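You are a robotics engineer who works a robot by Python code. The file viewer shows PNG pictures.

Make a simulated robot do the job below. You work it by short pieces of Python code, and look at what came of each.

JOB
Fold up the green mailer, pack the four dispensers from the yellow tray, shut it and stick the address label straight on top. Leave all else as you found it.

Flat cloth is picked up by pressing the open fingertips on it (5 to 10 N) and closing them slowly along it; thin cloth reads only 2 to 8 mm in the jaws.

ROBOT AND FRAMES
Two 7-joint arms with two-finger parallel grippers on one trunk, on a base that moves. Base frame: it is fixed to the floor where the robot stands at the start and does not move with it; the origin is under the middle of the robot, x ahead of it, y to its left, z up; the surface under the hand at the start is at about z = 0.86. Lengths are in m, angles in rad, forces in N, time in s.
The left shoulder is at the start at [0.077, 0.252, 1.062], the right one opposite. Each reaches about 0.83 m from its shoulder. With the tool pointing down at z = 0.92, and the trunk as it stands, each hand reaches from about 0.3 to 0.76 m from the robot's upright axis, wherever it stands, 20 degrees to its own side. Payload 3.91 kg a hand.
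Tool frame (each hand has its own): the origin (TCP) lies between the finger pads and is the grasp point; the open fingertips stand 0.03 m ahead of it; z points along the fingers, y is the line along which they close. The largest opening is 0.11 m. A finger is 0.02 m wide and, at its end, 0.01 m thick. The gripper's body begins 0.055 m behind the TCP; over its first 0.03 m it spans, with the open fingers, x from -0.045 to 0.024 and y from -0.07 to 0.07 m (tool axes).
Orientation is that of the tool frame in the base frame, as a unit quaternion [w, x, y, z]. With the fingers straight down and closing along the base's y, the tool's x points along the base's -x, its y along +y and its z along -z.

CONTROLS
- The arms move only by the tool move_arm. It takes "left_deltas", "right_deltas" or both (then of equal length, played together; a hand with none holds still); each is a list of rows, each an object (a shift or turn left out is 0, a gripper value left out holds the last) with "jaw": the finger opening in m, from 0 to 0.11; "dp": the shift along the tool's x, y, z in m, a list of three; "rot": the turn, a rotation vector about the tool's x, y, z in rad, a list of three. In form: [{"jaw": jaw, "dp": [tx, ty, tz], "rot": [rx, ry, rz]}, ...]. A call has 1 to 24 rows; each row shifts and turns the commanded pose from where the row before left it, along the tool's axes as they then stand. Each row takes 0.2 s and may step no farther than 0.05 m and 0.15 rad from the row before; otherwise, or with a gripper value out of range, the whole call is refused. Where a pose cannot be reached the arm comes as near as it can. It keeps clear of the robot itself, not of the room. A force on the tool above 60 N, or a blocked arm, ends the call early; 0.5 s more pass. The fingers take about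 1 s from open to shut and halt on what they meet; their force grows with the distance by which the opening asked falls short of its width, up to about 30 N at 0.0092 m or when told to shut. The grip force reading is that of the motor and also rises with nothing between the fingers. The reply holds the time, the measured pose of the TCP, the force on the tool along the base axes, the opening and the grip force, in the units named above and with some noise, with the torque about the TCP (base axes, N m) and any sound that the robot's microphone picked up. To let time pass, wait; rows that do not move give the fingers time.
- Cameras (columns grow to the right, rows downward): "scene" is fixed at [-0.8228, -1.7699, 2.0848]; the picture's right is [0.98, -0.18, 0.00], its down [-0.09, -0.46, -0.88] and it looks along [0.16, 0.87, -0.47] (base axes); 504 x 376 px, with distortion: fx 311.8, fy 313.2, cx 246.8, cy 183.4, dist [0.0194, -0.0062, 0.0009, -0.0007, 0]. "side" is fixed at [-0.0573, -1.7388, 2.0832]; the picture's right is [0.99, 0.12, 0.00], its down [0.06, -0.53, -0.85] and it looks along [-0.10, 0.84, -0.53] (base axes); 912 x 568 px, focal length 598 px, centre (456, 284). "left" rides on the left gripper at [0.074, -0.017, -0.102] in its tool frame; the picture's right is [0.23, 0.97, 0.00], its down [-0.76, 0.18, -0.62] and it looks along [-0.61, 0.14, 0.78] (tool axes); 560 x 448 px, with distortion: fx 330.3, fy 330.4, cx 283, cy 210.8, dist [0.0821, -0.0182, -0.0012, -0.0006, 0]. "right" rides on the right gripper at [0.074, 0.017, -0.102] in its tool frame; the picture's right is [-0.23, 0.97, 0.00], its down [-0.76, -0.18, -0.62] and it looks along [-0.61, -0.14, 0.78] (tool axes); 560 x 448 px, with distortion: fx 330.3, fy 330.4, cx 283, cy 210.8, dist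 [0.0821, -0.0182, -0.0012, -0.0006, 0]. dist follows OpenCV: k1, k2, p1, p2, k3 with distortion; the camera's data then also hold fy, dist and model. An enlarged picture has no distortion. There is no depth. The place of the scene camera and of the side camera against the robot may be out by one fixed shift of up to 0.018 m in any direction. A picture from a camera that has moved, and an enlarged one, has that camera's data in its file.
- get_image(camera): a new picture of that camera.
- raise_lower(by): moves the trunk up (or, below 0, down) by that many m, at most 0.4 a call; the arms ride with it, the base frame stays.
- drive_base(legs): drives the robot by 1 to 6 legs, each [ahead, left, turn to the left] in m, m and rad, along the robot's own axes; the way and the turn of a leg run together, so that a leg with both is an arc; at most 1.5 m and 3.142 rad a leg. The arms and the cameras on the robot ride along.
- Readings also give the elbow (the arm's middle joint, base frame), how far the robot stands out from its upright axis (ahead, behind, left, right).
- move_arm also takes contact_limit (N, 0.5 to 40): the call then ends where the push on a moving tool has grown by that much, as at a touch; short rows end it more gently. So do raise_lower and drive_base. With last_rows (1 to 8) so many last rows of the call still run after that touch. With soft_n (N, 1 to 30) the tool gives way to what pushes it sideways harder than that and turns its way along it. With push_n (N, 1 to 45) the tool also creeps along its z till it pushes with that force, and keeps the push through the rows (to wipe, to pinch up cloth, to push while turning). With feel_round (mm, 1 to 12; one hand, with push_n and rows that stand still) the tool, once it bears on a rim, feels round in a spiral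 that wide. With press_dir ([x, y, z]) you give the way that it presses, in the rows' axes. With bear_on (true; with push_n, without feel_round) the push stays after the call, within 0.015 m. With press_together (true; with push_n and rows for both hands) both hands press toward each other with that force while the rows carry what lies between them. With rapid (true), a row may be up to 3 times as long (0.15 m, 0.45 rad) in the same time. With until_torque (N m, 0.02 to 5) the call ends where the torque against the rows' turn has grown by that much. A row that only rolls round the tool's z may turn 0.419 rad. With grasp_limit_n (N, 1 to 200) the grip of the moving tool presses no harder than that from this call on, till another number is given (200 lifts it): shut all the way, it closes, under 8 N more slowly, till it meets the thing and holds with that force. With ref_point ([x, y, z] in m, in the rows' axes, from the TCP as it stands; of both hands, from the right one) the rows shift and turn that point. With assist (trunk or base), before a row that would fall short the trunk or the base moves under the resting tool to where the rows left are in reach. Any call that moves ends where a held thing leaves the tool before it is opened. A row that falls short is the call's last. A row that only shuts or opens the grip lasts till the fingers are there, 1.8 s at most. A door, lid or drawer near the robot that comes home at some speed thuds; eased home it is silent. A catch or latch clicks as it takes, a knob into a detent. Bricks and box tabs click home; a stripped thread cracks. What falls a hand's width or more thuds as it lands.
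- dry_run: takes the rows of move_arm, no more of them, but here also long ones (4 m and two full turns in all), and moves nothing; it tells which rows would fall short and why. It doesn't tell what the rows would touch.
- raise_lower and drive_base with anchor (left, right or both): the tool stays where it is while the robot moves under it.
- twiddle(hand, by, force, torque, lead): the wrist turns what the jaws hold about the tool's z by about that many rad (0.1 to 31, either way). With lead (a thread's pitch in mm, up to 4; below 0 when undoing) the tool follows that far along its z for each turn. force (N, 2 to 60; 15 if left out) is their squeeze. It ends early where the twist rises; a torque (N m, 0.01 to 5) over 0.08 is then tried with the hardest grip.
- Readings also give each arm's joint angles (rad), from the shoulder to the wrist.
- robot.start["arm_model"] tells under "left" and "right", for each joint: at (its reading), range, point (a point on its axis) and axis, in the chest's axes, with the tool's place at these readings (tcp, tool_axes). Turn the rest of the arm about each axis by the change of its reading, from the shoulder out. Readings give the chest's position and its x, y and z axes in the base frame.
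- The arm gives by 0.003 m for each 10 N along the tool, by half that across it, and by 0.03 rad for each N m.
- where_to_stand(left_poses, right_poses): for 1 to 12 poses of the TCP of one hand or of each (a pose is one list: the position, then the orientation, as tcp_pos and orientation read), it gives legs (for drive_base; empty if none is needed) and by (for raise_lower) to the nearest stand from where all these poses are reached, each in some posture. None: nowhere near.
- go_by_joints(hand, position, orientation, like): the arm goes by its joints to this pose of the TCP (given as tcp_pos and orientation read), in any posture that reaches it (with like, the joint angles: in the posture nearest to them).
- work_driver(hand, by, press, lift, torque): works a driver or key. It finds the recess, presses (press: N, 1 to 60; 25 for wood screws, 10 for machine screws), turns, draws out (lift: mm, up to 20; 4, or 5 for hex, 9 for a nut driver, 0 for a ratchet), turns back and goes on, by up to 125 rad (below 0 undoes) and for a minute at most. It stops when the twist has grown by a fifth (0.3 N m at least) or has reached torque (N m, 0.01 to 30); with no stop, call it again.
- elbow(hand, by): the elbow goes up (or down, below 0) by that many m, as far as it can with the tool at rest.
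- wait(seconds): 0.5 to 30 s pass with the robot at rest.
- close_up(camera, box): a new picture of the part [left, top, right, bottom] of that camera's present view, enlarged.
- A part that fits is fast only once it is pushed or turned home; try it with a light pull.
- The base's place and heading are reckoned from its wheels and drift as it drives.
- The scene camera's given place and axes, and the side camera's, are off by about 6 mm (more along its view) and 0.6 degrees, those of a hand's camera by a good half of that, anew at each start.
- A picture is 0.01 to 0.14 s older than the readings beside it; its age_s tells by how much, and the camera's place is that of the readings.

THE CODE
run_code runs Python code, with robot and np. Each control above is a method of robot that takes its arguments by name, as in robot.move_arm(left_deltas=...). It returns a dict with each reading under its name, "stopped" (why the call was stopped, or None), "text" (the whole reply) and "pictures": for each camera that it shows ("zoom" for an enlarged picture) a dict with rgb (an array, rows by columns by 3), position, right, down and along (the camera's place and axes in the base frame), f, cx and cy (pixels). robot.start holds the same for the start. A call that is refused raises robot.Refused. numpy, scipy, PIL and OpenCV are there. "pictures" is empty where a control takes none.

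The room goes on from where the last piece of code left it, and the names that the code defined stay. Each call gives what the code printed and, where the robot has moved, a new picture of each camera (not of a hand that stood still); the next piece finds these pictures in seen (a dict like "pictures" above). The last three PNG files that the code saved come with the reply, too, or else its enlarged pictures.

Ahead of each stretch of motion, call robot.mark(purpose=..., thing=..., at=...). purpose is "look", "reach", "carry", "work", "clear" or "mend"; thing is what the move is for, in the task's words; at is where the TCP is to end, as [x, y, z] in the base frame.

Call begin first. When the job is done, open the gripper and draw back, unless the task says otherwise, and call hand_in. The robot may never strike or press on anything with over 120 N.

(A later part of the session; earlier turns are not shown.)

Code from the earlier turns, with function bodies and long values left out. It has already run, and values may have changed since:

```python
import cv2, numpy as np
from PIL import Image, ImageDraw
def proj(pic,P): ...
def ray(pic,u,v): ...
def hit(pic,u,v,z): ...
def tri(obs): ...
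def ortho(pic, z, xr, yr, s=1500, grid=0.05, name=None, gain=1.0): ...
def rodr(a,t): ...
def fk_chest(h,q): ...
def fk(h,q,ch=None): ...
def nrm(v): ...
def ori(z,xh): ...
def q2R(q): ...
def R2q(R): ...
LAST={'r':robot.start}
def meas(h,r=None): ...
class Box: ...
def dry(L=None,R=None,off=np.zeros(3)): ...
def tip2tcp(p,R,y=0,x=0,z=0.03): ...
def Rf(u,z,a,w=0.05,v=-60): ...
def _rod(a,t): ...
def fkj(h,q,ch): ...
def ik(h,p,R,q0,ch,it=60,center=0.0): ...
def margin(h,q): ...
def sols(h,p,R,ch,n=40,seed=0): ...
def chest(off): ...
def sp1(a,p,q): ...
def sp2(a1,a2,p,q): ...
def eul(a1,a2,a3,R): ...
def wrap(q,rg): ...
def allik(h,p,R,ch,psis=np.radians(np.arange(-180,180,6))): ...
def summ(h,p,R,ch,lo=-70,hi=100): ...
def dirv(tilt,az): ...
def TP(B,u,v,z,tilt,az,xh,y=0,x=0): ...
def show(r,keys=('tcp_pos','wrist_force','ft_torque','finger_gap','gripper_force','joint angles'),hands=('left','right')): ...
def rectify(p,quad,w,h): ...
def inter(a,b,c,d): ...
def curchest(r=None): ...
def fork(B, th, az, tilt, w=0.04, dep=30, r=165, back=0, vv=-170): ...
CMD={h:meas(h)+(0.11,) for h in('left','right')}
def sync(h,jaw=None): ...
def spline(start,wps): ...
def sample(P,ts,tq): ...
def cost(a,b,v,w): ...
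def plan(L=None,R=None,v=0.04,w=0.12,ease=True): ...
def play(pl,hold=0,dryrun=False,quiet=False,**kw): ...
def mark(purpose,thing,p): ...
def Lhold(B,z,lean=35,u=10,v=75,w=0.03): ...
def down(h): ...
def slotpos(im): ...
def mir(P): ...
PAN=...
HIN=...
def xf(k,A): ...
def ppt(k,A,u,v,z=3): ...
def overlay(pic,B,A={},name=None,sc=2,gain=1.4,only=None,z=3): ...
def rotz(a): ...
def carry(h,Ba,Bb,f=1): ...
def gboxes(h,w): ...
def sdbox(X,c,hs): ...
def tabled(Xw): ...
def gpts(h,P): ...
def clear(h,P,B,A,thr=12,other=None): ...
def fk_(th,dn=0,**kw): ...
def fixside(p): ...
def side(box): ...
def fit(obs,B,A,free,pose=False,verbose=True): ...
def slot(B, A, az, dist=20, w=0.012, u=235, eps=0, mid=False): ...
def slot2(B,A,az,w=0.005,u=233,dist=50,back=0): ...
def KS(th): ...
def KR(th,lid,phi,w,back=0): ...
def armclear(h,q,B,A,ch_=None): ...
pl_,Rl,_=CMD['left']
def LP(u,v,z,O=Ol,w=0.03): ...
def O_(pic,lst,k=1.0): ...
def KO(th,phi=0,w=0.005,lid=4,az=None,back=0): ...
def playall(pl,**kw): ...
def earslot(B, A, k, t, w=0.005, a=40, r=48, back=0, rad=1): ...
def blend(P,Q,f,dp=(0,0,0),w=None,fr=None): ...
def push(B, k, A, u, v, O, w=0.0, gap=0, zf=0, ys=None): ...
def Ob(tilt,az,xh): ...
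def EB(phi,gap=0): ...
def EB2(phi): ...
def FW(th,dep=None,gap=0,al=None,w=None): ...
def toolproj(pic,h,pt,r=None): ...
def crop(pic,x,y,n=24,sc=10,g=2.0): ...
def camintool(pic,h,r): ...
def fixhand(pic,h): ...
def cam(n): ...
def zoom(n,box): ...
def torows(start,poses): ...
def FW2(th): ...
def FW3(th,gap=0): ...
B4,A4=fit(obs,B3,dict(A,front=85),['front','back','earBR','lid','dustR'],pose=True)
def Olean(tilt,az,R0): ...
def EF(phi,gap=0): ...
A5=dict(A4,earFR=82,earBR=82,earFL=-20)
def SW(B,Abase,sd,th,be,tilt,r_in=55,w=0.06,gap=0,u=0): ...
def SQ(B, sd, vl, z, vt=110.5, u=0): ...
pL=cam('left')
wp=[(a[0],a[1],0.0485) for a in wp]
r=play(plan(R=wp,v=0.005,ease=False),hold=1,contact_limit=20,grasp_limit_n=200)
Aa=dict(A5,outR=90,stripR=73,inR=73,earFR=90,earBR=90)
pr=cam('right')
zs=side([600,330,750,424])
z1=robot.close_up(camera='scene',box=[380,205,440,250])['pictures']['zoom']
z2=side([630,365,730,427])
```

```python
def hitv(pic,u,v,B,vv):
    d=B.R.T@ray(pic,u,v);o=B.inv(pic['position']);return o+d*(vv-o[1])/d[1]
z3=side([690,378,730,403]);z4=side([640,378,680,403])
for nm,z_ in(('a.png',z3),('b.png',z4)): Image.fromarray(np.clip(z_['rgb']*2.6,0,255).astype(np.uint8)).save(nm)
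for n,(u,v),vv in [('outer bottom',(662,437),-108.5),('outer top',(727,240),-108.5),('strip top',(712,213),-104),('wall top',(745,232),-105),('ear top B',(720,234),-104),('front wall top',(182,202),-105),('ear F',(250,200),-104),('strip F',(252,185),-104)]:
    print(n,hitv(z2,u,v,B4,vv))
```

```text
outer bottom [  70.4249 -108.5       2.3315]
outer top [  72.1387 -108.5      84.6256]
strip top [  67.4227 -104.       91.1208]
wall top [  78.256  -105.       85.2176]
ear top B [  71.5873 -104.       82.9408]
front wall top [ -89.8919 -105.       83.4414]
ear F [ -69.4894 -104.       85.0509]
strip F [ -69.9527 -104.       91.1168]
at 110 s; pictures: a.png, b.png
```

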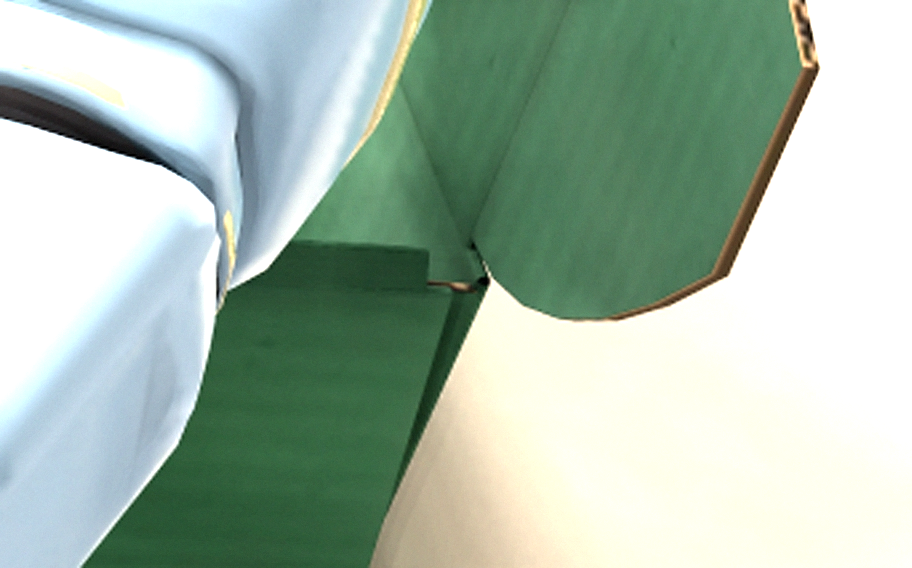

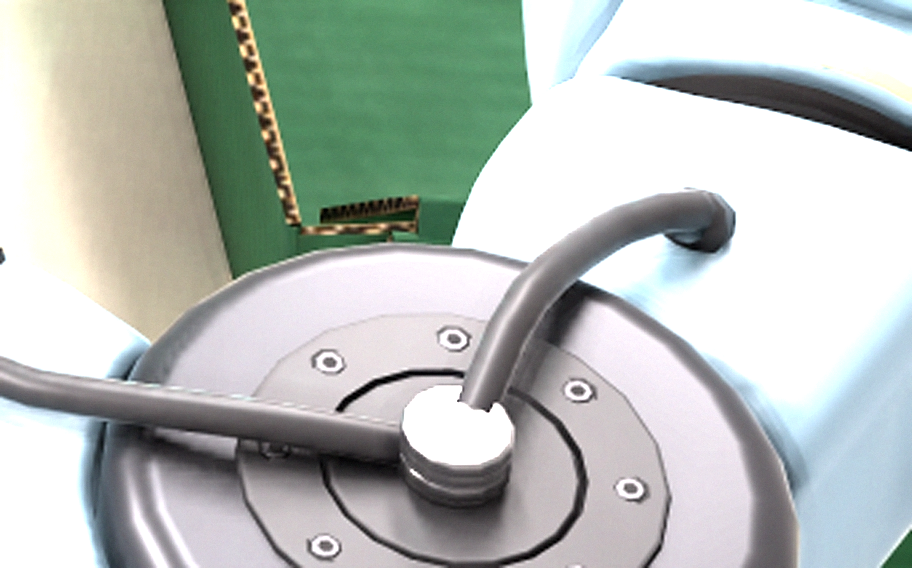

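```python
import inspect
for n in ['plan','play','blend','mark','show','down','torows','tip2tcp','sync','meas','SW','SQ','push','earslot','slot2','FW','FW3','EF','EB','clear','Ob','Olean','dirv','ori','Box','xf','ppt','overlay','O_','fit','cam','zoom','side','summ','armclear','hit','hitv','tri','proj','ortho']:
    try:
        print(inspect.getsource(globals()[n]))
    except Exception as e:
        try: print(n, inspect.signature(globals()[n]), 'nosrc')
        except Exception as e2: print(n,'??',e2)
print(PAN); print(HIN); print(A5)
p=side([580,280,810,424])
```

```text
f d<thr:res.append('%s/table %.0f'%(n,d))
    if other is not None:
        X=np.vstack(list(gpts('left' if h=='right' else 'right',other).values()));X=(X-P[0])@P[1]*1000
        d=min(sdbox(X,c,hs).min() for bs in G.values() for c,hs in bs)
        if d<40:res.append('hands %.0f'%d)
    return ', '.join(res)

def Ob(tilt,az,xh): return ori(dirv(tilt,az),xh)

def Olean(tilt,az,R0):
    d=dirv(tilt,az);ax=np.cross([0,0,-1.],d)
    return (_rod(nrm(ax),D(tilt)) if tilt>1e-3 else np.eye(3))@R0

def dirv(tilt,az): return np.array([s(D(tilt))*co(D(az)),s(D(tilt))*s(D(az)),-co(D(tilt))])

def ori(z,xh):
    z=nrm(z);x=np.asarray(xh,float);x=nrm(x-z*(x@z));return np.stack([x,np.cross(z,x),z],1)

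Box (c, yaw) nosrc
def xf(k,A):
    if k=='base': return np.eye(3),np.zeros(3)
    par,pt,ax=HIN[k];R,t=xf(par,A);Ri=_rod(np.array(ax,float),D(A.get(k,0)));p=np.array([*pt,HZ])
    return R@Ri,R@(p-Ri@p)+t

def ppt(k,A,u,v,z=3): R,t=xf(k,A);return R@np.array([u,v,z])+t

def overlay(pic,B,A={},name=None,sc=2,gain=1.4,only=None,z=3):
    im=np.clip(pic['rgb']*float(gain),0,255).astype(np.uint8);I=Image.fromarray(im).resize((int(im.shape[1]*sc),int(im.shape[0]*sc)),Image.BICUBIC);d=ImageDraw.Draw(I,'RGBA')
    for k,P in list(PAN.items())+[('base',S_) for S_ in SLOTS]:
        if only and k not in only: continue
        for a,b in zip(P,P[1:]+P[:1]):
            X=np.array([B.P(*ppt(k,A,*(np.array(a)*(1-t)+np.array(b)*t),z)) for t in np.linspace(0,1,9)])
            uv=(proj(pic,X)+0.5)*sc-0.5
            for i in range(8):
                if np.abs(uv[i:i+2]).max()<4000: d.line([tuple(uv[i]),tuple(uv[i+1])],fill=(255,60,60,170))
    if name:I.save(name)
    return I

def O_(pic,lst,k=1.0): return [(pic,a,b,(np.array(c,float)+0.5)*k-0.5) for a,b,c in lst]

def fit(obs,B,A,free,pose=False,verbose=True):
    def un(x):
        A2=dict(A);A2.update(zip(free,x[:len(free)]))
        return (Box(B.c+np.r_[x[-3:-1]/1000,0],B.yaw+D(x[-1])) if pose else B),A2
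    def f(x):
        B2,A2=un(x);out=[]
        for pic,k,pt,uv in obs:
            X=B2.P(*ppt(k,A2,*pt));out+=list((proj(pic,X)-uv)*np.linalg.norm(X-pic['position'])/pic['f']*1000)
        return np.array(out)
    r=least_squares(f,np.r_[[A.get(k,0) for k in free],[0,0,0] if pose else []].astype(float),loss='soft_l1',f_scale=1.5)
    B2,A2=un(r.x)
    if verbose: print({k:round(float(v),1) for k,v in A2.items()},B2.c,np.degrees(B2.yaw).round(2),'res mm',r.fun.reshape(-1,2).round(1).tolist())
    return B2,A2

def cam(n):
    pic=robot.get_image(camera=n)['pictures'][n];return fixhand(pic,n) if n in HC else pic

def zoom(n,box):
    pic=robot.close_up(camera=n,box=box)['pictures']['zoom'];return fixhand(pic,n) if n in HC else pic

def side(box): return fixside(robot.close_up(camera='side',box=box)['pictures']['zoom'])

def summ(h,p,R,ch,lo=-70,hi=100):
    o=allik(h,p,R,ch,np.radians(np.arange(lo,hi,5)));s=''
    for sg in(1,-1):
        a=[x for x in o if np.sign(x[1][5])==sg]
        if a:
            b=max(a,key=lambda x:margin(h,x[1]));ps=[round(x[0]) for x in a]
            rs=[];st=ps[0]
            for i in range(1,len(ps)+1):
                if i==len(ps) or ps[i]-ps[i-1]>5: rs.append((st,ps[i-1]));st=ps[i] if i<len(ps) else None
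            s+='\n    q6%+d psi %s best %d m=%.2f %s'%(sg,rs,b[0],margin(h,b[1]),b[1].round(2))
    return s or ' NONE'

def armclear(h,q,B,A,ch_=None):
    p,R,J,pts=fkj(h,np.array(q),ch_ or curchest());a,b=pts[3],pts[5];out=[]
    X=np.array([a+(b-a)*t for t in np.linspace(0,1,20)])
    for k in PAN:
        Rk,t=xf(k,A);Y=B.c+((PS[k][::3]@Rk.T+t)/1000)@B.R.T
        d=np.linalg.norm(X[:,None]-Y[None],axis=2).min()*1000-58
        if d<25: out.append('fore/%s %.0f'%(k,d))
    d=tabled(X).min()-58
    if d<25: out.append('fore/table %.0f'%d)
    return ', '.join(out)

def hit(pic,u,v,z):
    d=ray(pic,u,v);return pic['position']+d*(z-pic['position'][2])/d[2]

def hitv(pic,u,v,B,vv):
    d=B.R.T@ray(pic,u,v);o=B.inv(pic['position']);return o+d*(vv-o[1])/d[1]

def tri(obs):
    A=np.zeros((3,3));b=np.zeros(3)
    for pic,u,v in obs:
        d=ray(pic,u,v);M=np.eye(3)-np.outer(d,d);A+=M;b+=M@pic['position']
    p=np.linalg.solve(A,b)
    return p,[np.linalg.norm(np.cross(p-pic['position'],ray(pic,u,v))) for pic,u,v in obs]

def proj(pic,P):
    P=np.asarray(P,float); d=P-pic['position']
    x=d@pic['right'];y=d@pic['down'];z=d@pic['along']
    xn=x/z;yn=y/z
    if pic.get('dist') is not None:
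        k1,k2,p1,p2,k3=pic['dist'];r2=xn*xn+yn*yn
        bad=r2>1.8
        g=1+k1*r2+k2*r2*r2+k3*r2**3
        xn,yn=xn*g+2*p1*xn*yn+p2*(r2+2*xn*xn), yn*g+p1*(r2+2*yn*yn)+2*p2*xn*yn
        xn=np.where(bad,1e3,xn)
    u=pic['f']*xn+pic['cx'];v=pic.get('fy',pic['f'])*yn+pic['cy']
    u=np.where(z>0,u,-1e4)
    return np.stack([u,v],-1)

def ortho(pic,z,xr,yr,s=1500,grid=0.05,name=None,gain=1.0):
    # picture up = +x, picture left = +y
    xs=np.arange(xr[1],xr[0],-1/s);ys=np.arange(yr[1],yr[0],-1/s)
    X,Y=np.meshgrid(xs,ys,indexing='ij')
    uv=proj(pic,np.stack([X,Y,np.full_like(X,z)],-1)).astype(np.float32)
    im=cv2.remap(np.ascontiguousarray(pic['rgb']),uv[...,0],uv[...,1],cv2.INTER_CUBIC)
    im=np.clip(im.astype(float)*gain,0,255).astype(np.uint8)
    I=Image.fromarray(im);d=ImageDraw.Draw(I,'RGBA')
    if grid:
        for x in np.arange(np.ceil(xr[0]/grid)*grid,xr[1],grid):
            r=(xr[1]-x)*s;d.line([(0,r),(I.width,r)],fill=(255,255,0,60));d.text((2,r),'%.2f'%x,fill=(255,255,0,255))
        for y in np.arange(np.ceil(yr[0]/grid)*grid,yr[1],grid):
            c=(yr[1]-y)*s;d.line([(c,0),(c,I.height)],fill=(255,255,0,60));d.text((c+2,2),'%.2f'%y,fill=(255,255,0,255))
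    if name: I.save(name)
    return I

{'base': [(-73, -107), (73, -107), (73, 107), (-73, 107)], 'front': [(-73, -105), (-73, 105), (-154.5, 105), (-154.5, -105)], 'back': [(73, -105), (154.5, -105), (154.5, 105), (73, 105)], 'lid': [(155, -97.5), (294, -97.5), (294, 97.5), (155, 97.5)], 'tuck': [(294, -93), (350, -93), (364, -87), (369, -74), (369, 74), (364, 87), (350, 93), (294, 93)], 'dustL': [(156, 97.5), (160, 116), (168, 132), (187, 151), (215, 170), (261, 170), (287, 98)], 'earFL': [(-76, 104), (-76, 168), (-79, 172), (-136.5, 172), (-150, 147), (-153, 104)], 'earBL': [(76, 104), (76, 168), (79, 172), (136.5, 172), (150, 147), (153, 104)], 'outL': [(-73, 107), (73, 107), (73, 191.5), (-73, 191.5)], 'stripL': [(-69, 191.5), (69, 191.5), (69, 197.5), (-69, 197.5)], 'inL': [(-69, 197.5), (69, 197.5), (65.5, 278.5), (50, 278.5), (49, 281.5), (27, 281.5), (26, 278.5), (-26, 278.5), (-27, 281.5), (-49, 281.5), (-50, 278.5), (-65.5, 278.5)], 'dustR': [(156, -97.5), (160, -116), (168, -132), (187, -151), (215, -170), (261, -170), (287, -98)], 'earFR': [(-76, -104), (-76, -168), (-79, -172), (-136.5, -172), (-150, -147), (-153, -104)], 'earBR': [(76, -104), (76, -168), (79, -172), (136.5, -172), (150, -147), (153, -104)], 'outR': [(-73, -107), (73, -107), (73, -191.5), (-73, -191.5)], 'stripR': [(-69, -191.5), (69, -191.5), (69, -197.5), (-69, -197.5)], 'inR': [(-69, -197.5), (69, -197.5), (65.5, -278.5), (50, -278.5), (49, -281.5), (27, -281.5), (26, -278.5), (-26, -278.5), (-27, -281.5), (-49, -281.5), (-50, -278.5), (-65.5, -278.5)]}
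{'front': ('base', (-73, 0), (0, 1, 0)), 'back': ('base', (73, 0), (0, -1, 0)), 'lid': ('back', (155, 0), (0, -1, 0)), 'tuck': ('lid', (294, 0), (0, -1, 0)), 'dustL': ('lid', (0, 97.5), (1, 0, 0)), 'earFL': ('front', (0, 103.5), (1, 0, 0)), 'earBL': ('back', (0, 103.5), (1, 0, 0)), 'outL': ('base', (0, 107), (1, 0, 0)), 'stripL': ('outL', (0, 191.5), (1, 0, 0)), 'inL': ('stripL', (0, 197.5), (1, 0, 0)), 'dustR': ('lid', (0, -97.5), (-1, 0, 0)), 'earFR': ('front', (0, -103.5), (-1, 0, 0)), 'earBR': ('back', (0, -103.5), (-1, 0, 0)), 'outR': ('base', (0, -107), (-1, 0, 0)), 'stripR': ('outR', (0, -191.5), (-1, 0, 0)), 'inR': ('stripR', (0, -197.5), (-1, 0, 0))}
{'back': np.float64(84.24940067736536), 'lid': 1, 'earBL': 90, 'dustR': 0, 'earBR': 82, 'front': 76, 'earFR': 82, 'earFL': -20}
at 110 s; pictures: 186_zoom.png
```

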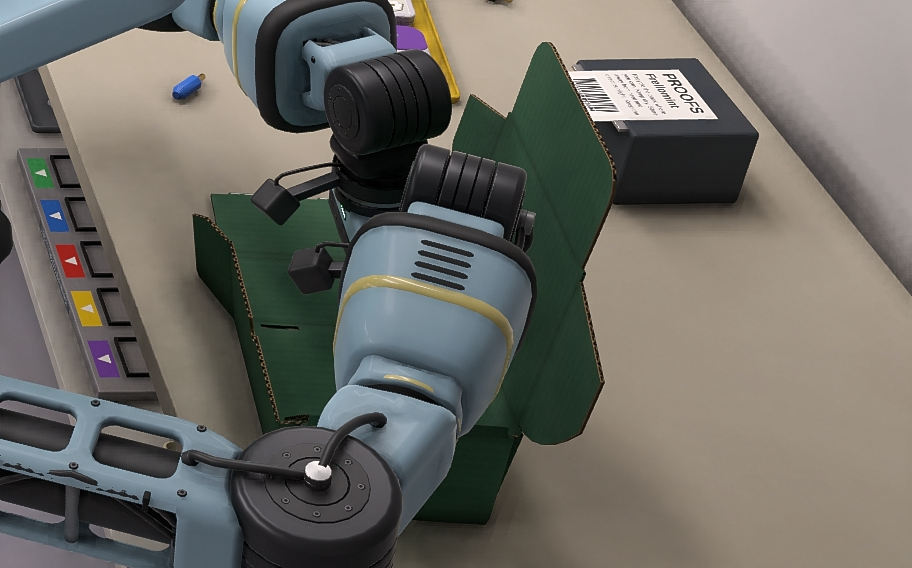

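```python
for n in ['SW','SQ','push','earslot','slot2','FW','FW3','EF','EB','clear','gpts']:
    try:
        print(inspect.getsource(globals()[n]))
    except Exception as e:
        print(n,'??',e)
print(TP); print(G)
pl_=cam('left');pr_=cam('right')
A6=dict(A5,outR=88,stripR=70,inR=63)
overlay(pl_,B4,A6,'l.png',sc=2,gain=1.6);overlay(pr_,B4,A6,'r.png',sc=2,gain=1.6)
```

```text
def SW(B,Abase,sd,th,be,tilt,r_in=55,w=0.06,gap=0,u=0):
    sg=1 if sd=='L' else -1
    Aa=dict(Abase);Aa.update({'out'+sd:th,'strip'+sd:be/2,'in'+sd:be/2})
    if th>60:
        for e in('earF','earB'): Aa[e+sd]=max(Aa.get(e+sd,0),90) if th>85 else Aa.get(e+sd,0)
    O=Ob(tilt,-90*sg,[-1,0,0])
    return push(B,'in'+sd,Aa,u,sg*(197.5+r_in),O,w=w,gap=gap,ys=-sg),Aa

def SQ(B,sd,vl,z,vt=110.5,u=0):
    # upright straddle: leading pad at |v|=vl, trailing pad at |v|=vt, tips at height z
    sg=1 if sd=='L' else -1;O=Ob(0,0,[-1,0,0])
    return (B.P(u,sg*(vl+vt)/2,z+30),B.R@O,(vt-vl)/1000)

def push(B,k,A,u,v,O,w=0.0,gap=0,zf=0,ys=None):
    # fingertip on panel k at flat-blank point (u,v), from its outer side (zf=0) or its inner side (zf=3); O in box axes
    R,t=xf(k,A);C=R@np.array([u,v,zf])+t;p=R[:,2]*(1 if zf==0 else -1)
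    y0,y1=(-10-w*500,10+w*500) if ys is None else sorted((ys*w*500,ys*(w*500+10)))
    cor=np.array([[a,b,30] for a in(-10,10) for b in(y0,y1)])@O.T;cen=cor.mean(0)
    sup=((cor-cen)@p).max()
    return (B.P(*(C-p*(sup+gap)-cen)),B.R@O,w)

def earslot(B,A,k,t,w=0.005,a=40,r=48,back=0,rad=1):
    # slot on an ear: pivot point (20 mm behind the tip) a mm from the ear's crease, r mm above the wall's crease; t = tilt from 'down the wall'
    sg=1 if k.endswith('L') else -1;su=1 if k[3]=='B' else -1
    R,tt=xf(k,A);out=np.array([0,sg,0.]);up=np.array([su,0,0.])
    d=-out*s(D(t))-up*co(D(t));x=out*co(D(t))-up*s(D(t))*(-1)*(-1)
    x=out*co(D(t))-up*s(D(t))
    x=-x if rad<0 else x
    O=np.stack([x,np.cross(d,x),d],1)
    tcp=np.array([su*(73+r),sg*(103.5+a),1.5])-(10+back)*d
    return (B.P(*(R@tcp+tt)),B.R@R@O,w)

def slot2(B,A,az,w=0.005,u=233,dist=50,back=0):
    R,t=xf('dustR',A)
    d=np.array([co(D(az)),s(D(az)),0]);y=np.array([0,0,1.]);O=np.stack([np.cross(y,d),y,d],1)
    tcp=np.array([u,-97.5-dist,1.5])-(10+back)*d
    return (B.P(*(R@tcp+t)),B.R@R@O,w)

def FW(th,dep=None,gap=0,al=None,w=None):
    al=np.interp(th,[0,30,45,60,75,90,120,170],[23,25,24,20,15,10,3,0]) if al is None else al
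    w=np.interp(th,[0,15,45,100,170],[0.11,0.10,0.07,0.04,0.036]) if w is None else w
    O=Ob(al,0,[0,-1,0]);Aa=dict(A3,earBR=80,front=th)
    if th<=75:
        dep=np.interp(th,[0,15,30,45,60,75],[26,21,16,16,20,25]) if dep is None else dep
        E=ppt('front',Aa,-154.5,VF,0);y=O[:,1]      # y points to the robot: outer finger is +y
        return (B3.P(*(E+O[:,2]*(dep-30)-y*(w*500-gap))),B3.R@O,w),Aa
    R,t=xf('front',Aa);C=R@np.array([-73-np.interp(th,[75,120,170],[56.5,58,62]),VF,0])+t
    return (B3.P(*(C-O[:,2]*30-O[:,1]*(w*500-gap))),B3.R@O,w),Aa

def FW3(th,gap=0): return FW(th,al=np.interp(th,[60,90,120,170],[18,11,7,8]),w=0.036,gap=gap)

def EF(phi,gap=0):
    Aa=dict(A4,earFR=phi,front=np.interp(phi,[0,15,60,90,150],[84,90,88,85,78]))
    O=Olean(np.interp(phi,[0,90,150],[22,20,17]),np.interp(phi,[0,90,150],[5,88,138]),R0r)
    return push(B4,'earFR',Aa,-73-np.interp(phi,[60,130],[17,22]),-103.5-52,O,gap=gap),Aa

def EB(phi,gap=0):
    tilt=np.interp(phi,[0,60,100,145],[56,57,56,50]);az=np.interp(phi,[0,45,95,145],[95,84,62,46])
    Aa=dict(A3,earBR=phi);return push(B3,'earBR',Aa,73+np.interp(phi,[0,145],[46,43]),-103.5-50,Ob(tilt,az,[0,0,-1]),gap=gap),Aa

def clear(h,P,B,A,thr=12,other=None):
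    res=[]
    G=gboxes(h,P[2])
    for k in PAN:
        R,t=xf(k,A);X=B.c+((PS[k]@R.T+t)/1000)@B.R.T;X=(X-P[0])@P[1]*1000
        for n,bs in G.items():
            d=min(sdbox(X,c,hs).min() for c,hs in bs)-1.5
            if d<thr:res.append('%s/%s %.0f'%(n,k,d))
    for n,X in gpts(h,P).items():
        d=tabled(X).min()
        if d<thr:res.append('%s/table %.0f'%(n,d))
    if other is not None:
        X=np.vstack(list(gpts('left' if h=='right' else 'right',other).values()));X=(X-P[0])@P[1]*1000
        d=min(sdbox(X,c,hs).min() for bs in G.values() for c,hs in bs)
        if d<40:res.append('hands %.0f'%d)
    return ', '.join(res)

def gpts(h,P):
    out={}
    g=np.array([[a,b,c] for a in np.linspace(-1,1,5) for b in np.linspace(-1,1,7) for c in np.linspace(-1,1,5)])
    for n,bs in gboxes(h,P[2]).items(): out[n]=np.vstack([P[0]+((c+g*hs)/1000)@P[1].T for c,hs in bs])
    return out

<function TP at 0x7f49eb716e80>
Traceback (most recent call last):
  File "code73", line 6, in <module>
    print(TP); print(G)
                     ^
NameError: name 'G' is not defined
at 110 s; pictures: none, as the robot has not moved
```

```python
pl_=cam('left');pr_=cam('right')
A6=dict(A5,outR=88,stripR=70,inR=63)
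overlay(pl_,B4,A6,'l.png',sc=2,gain=1.6);overlay(pr_,B4,A6,'r.png',sc=2,gain=1.6)
print(LAST['r']['text'])
print(CMD)
```

```text
time_s: 109.5
left_tcp_pos: [0.4475, -0.1976, 0.8938]
left_orientation: [0.055, -0.013, 0.998, 0.0]
left_wrist_force: [-1.0, 0.7, 20.2]
left_still pressing with: 20
left_ft_torque: [-0.06, 0.11, 0.19]
left_finger_gap: 0.0023
left_gripper_force: 30.3
left_joint angles: [2.019, 0.449, -1.344, 1.696, 1.381, -1.719, 1.236]
left_elbow: [0.2966, 0.0765, 1.03]
right_tcp_pos: [0.4309, -0.3888, 0.9392]
right_orientation: [0.001, -0.019, 1.0, 0.005]
right_wrist_force: [-1.5, 1.2, 0.3]
right_ft_torque: [0.32, 0.04, -0.09]
right_finger_gap: 0.0503
right_gripper_force: 5.6
right_joint angles: [2.187, 0.45, -1.426, 1.658, 1.634, -1.723, 1.178]
right_elbow: [0.2994, -0.6651, 1.0762]
right joints allow a turn about the tool's z of: [1.745, -4.189]
trunk travel left (down, up): [-0.321, 0.194]
robot x, y, heading: [-0.0919, -0.3006, -0.003]
stands out: [0.577, 0.313, 0.439, 0.438]
chest position: [-0.0312, -0.2929, 1.0688]
chest axes: [[0.844, -0.0007, -0.5363], [0.0008, 1.0, 0.0], [0.5363, -0.0004, 0.844]]
stopped in row 5 (right hand): the force on the tool changed by as much as was asked; the commanded pose now lies on the row's line, as far along as the tool got
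{'left': (array([ 0.4471, -0.1993,  0.8942]), array([[-0.9937, -0.01  ,  0.1119],
       [-0.01  ,  0.9999,  0.0006],
       [-0.1119, -0.0006, -0.9937]]), np.float64(0.0)), 'right': (array([ 0.4309, -0.3888,  0.9392]), array([[-0.9993, -0.038 ,  0.0018],
       [-0.038 ,  0.9992,  0.01  ],
       [-0.0022,  0.01  , -0.9999]]), np.float64(0.0485))}
at 110 s; pictures: l.png, r.png
```

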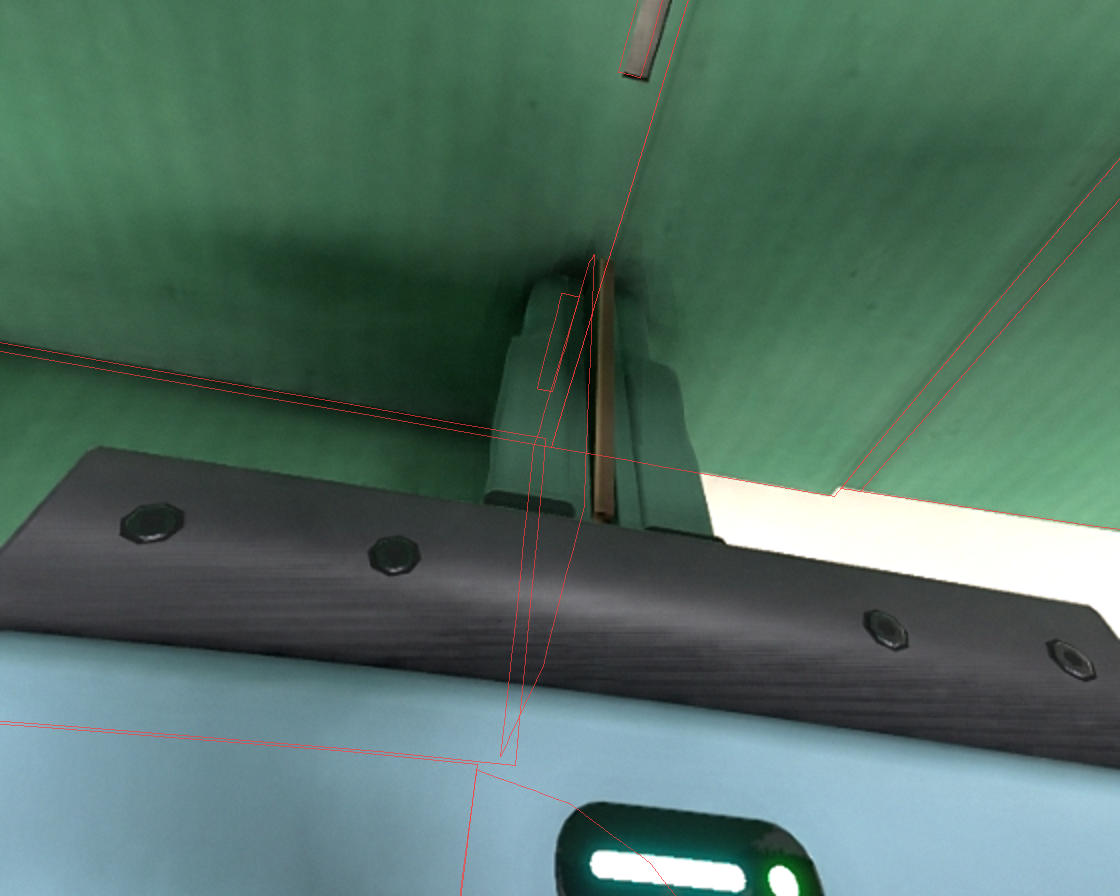

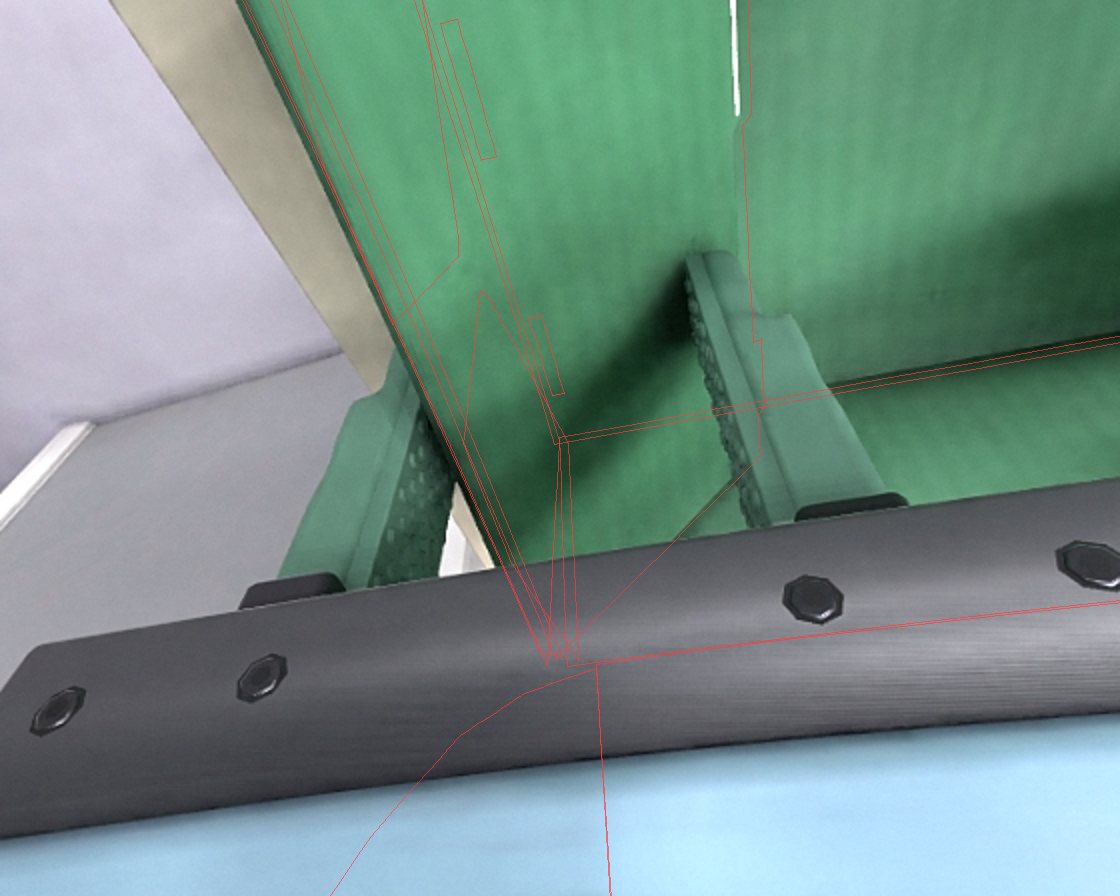

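```python
Ov=Ob(0,0,[-1,0,0])
def VP(B,u,v,z,w,O=None):
    O=Ov if O is None else O
    return (tip2tcp(B.P(u,v,z),B.R@O),B.R@O,w)
W=[VP(B4,0,-87,92,0.0485),VP(B4,-25,-90,128,0.0485),VP(B4,-78,-76,132,0.0485),VP(B4,-110,-60,100,0.0485),VP(B4,-108,-56,68,0.0485),VP(B4,-96,-56,66,0.0485),VP(B4,-84,-56,66,0.0485)]
Asp=dict(A5,outR=50,stripR=36,inR=36)
for P in W: print(B4.inv(P[0]).round(0),clear('right',P,B4,Asp,other=CMD['left']))
pl=plan(R=W,v=0.03)
print(len(pl['right']),play(pl,dryrun=True))
```

```text
[  0. -87. 122.] f-/inR -5
[-25. -90. 158.] f-/inR -6
[-78. -76. 162.] f-/inR 7
[-110.  -60.  130.] 
[-108.  -56.   98.] f+/front 4, f-/front 4, f-/earFR 12, body/inR 11
[-96. -56.  96.] f+/front -6, f-/front -6, f-/earFR 9, body/inR 6
[-84. -56.  96.] f+/front -5, f-/front -5, f-/earFR 9, body/inR 6, hands 32
10 every row is in reach
at 110 s; pictures: scene, side
```

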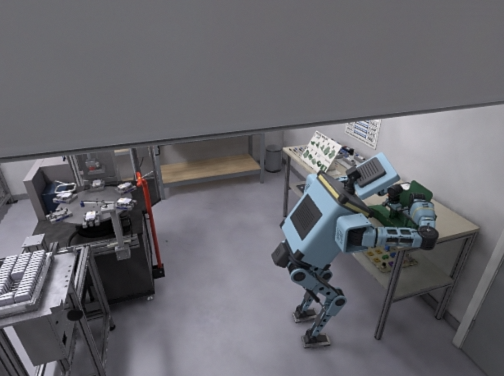

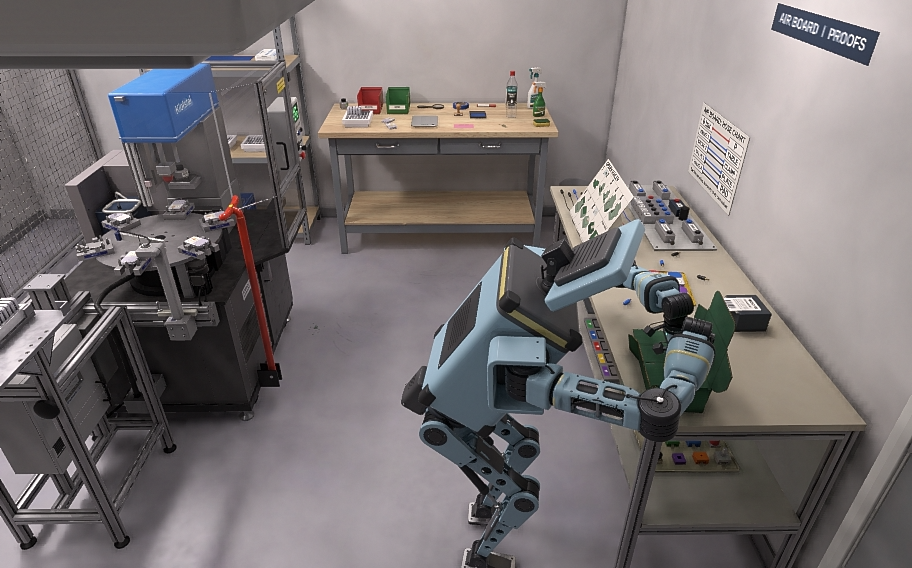

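```python
W=[VP(B4,0,-87,92,0.0485),VP(B4,-20,-90,134,0.0485),VP(B4,-78,-76,138,0.0485),VP(B4,-112,-58,104,0.0485),VP(B4,-109,-52,69,0.0485)]
mark('mend','front wall of the green mailer',W[-1][0])
r=play(plan(R=W,v=0.028))
ps=side([580,280,810,424]);pr_=cam('right')
overlay(ps,B4,Asp,'s.png',sc=1.5,gain=1.6);overlay(pr_,B4,Asp,'r.png',sc=2,gain=1.4)
```

```text
t 110.5 stopped: stopped in row 3 (right hand): the held thing left the tool; the commanded pose is now the measured one
  left [0.4475, -0.1979, 0.8939] [1.9, -0.6, 19.5] [0.08, 0.2, 0.12] 0.0023 29.9 [2.012, 0.447, -1.344, 1.693, 1.375, -1.719, 1.232]
  right [0.429, -0.3911, 0.9793] [-1.6, 0.9, 12.7] [-0.07, 0.02, -0.04] 0.0485 0.3 [2.253, 0.436, -1.407, 1.628, 1.691, -1.787, 1.176]
  >> right joints allow a turn about the tool's z of: [1.745, -4.189] | stopped in row 3 (right hand): the held thing left the tool; the commanded pose is now the measured one
  err right [109.3 -32.5  20.8] [-0.6 -0.   0. ]
at 111 s; pictures: scene, right, side, s.png, r.png
```

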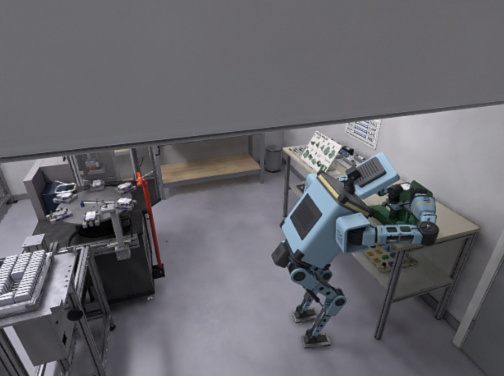

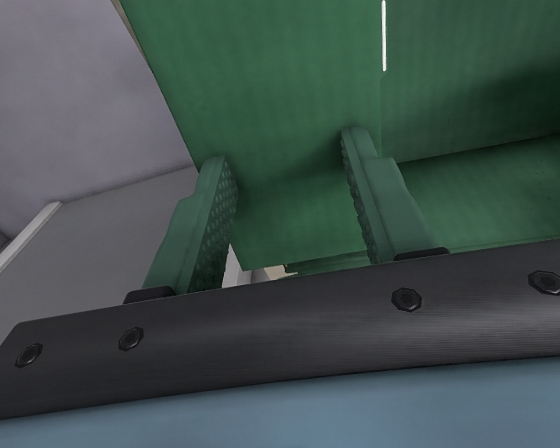

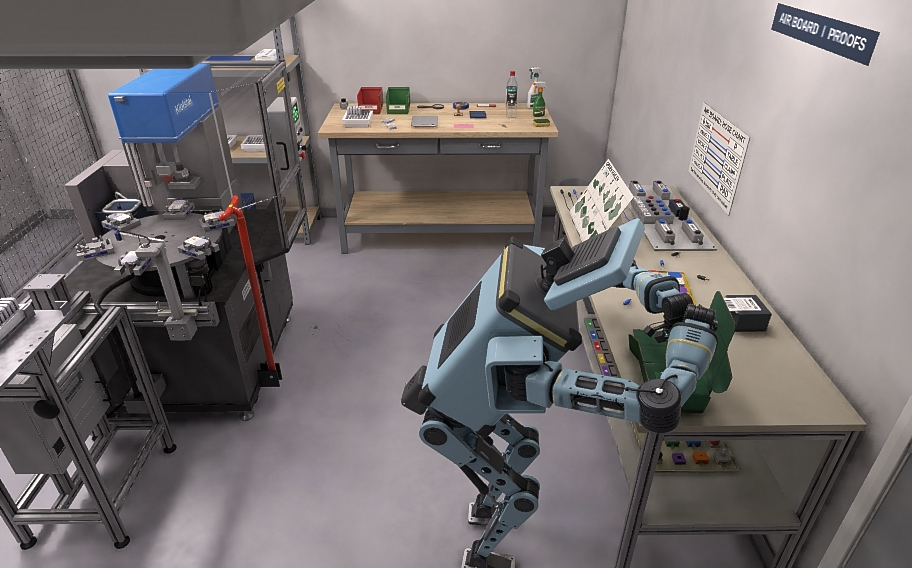

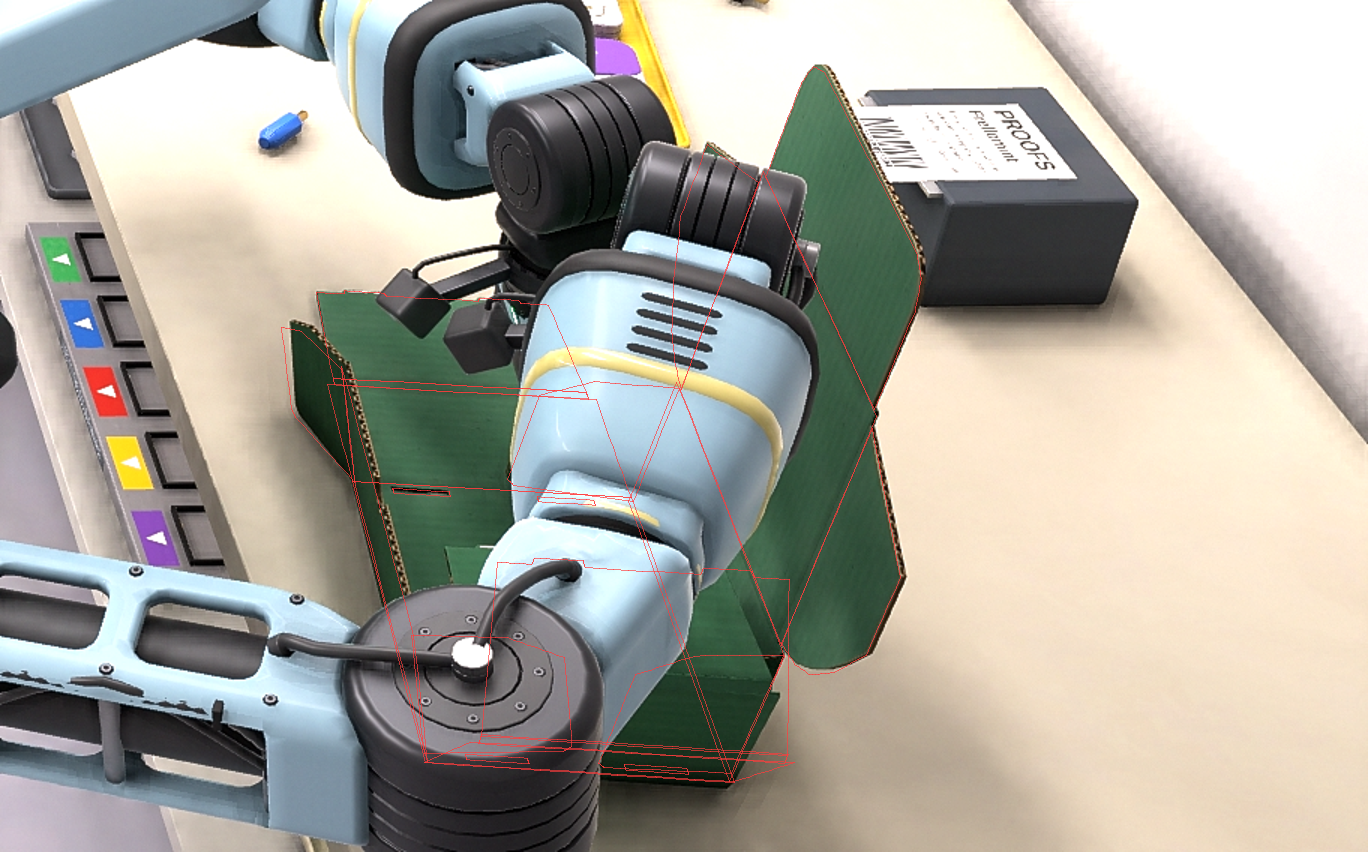

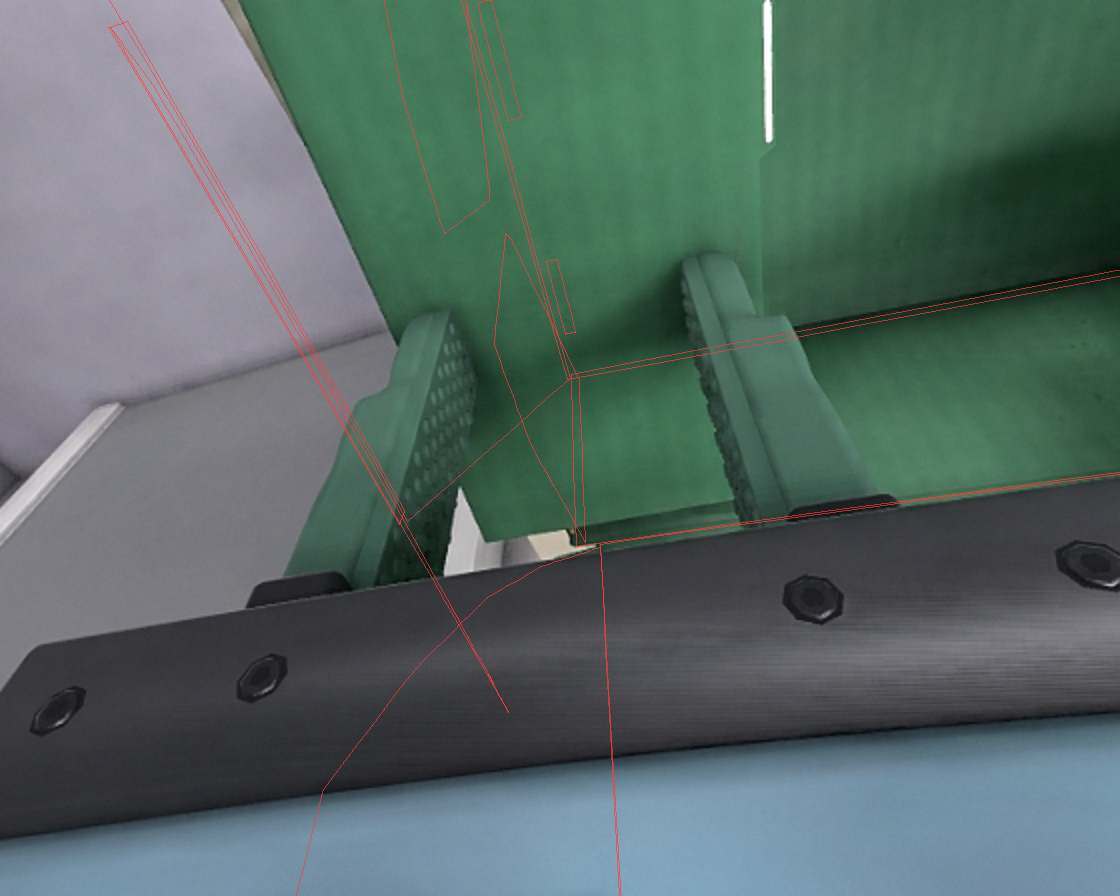

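```python
pz=side([615,322,715,385])
overlay(pz,B4,dict(A5,front=77),'s.png',sc=1.5,gain=1.8,only=['front','earFL','base','outL'])
overlay(pz,B4,dict(A5,front=84),'s2.png',sc=1.5,gain=1.8,only=['front','earFL','base','outL'])
print(B4.inv(meas('right')[0]),B4.inv(meas('left')[0]))
```

```text
[ -0.8501 -88.1322 119.8   ] [ 24.1295 104.3373  34.4   ]
at 111 s; pictures: s.png, s2.png
```

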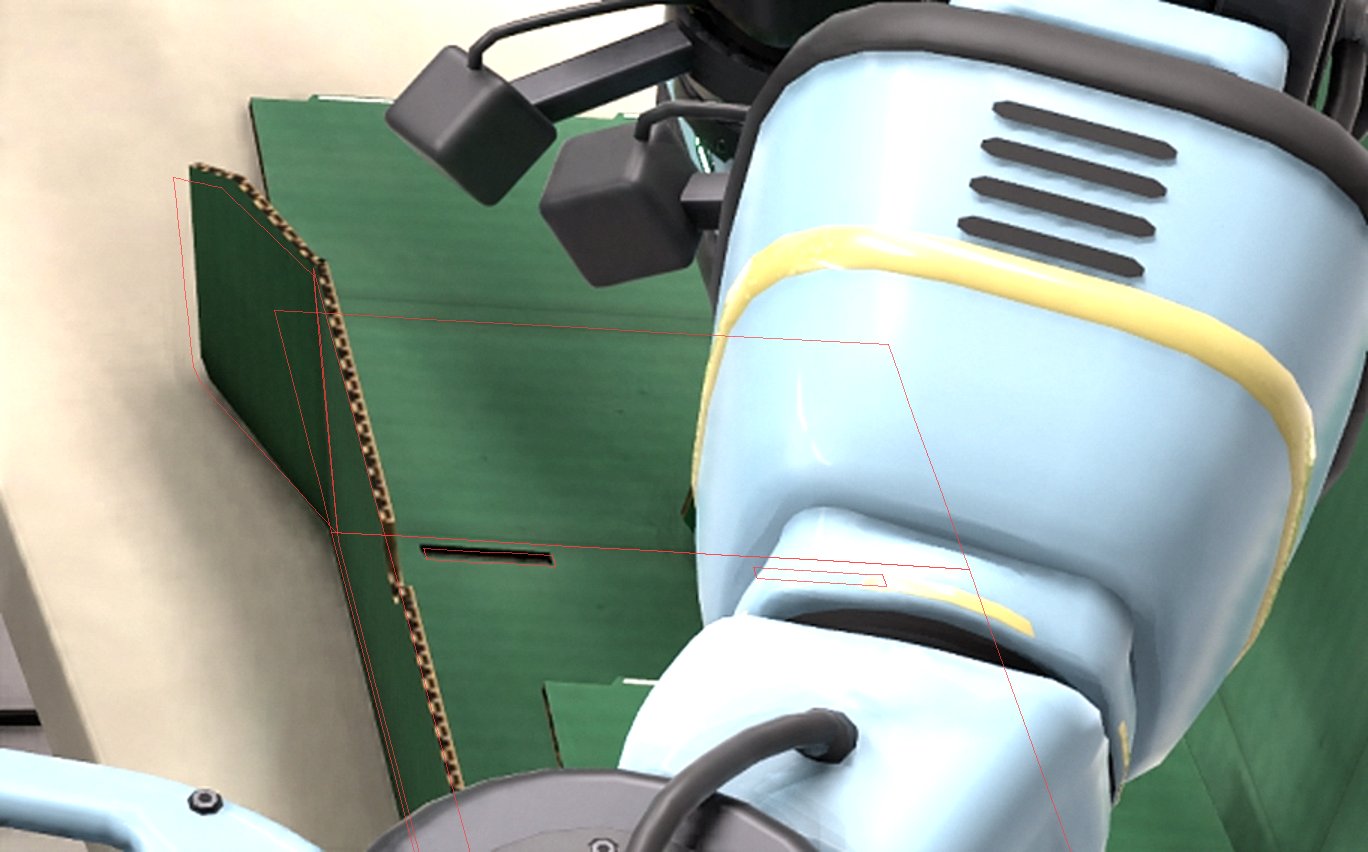

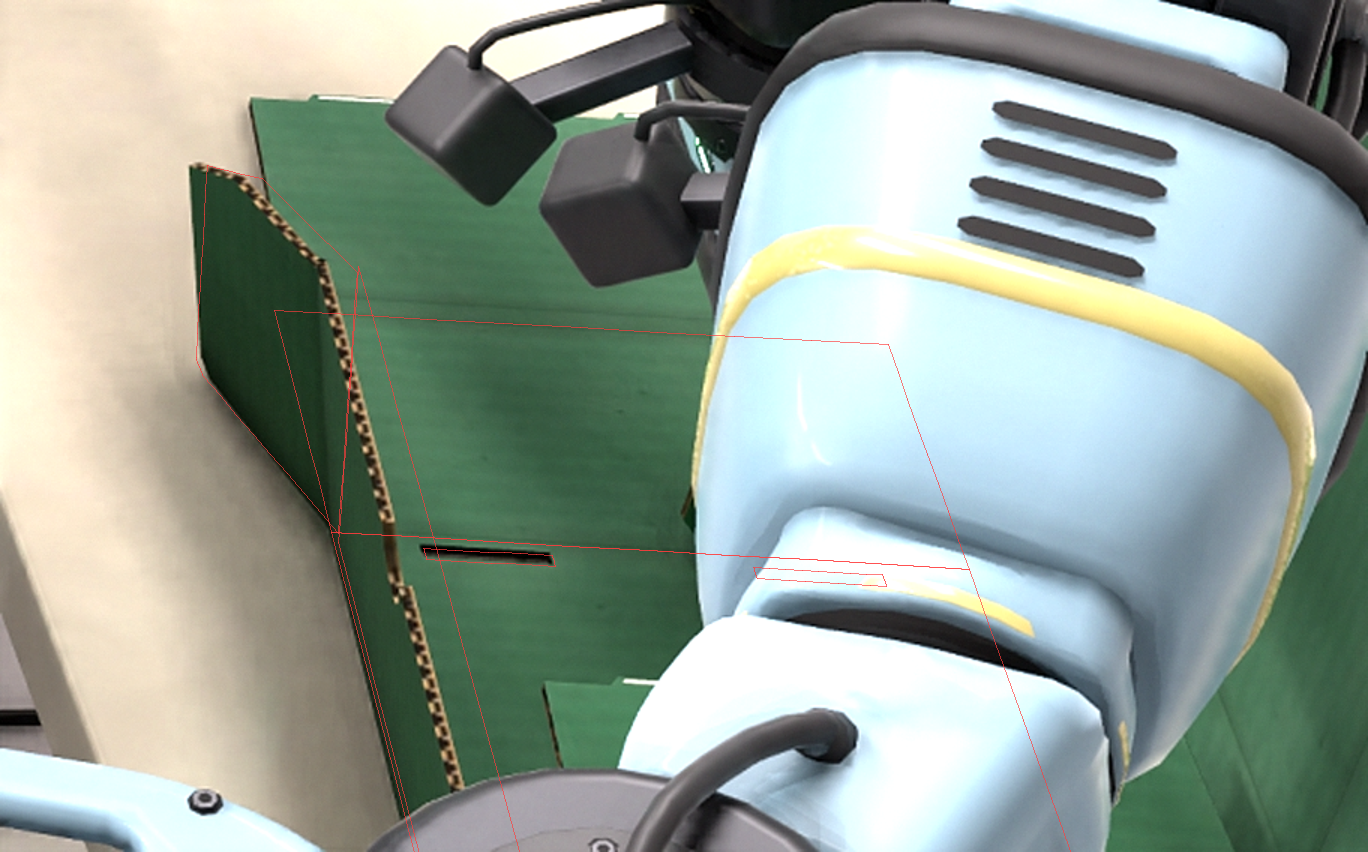

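```python
W=[VP(B4,-14,-90,130,0.0485),VP(B4,-78,-76,138,0.0485),VP(B4,-112,-58,104,0.0485),VP(B4,-108,-52,69,0.0485)]
mark('mend','front wall of the green mailer',W[-1][0])
r=play(plan(R=W,v=0.028))
ps=side([600,300,790,419]);pr_=cam('right')
Asp['front']=79
overlay(ps,B4,Asp,'s.png',sc=1.5,gain=1.6);overlay(pr_,B4,Asp,'r.png',sc=2,gain=1.4)
```

```text
t 112.8 stopped: None
  left [0.4475, -0.1979, 0.8938] [-2.3, -0.7, 20.7] [0.05, 0.11, 0.13] 0.0023 30.3 [2.019, 0.449, -1.349, 1.695, 1.381, -1.716, 1.234]
  right [0.3221, -0.3582, 0.9417] [-0.2, -0.3, 0.9] [0.03, 0.0, -0.05] 0.0483 0.1 [2.251, 0.452, -1.464, 2.014, 1.74, -1.669, 1.541]
  >> right joints allow a turn about the tool's z of: [1.745, -4.538]
  err right [  1.4   0.4 -16.8] [-0.1  0.5  0. ]
at 113 s; pictures: scene, right, side, s.png, r.png
```

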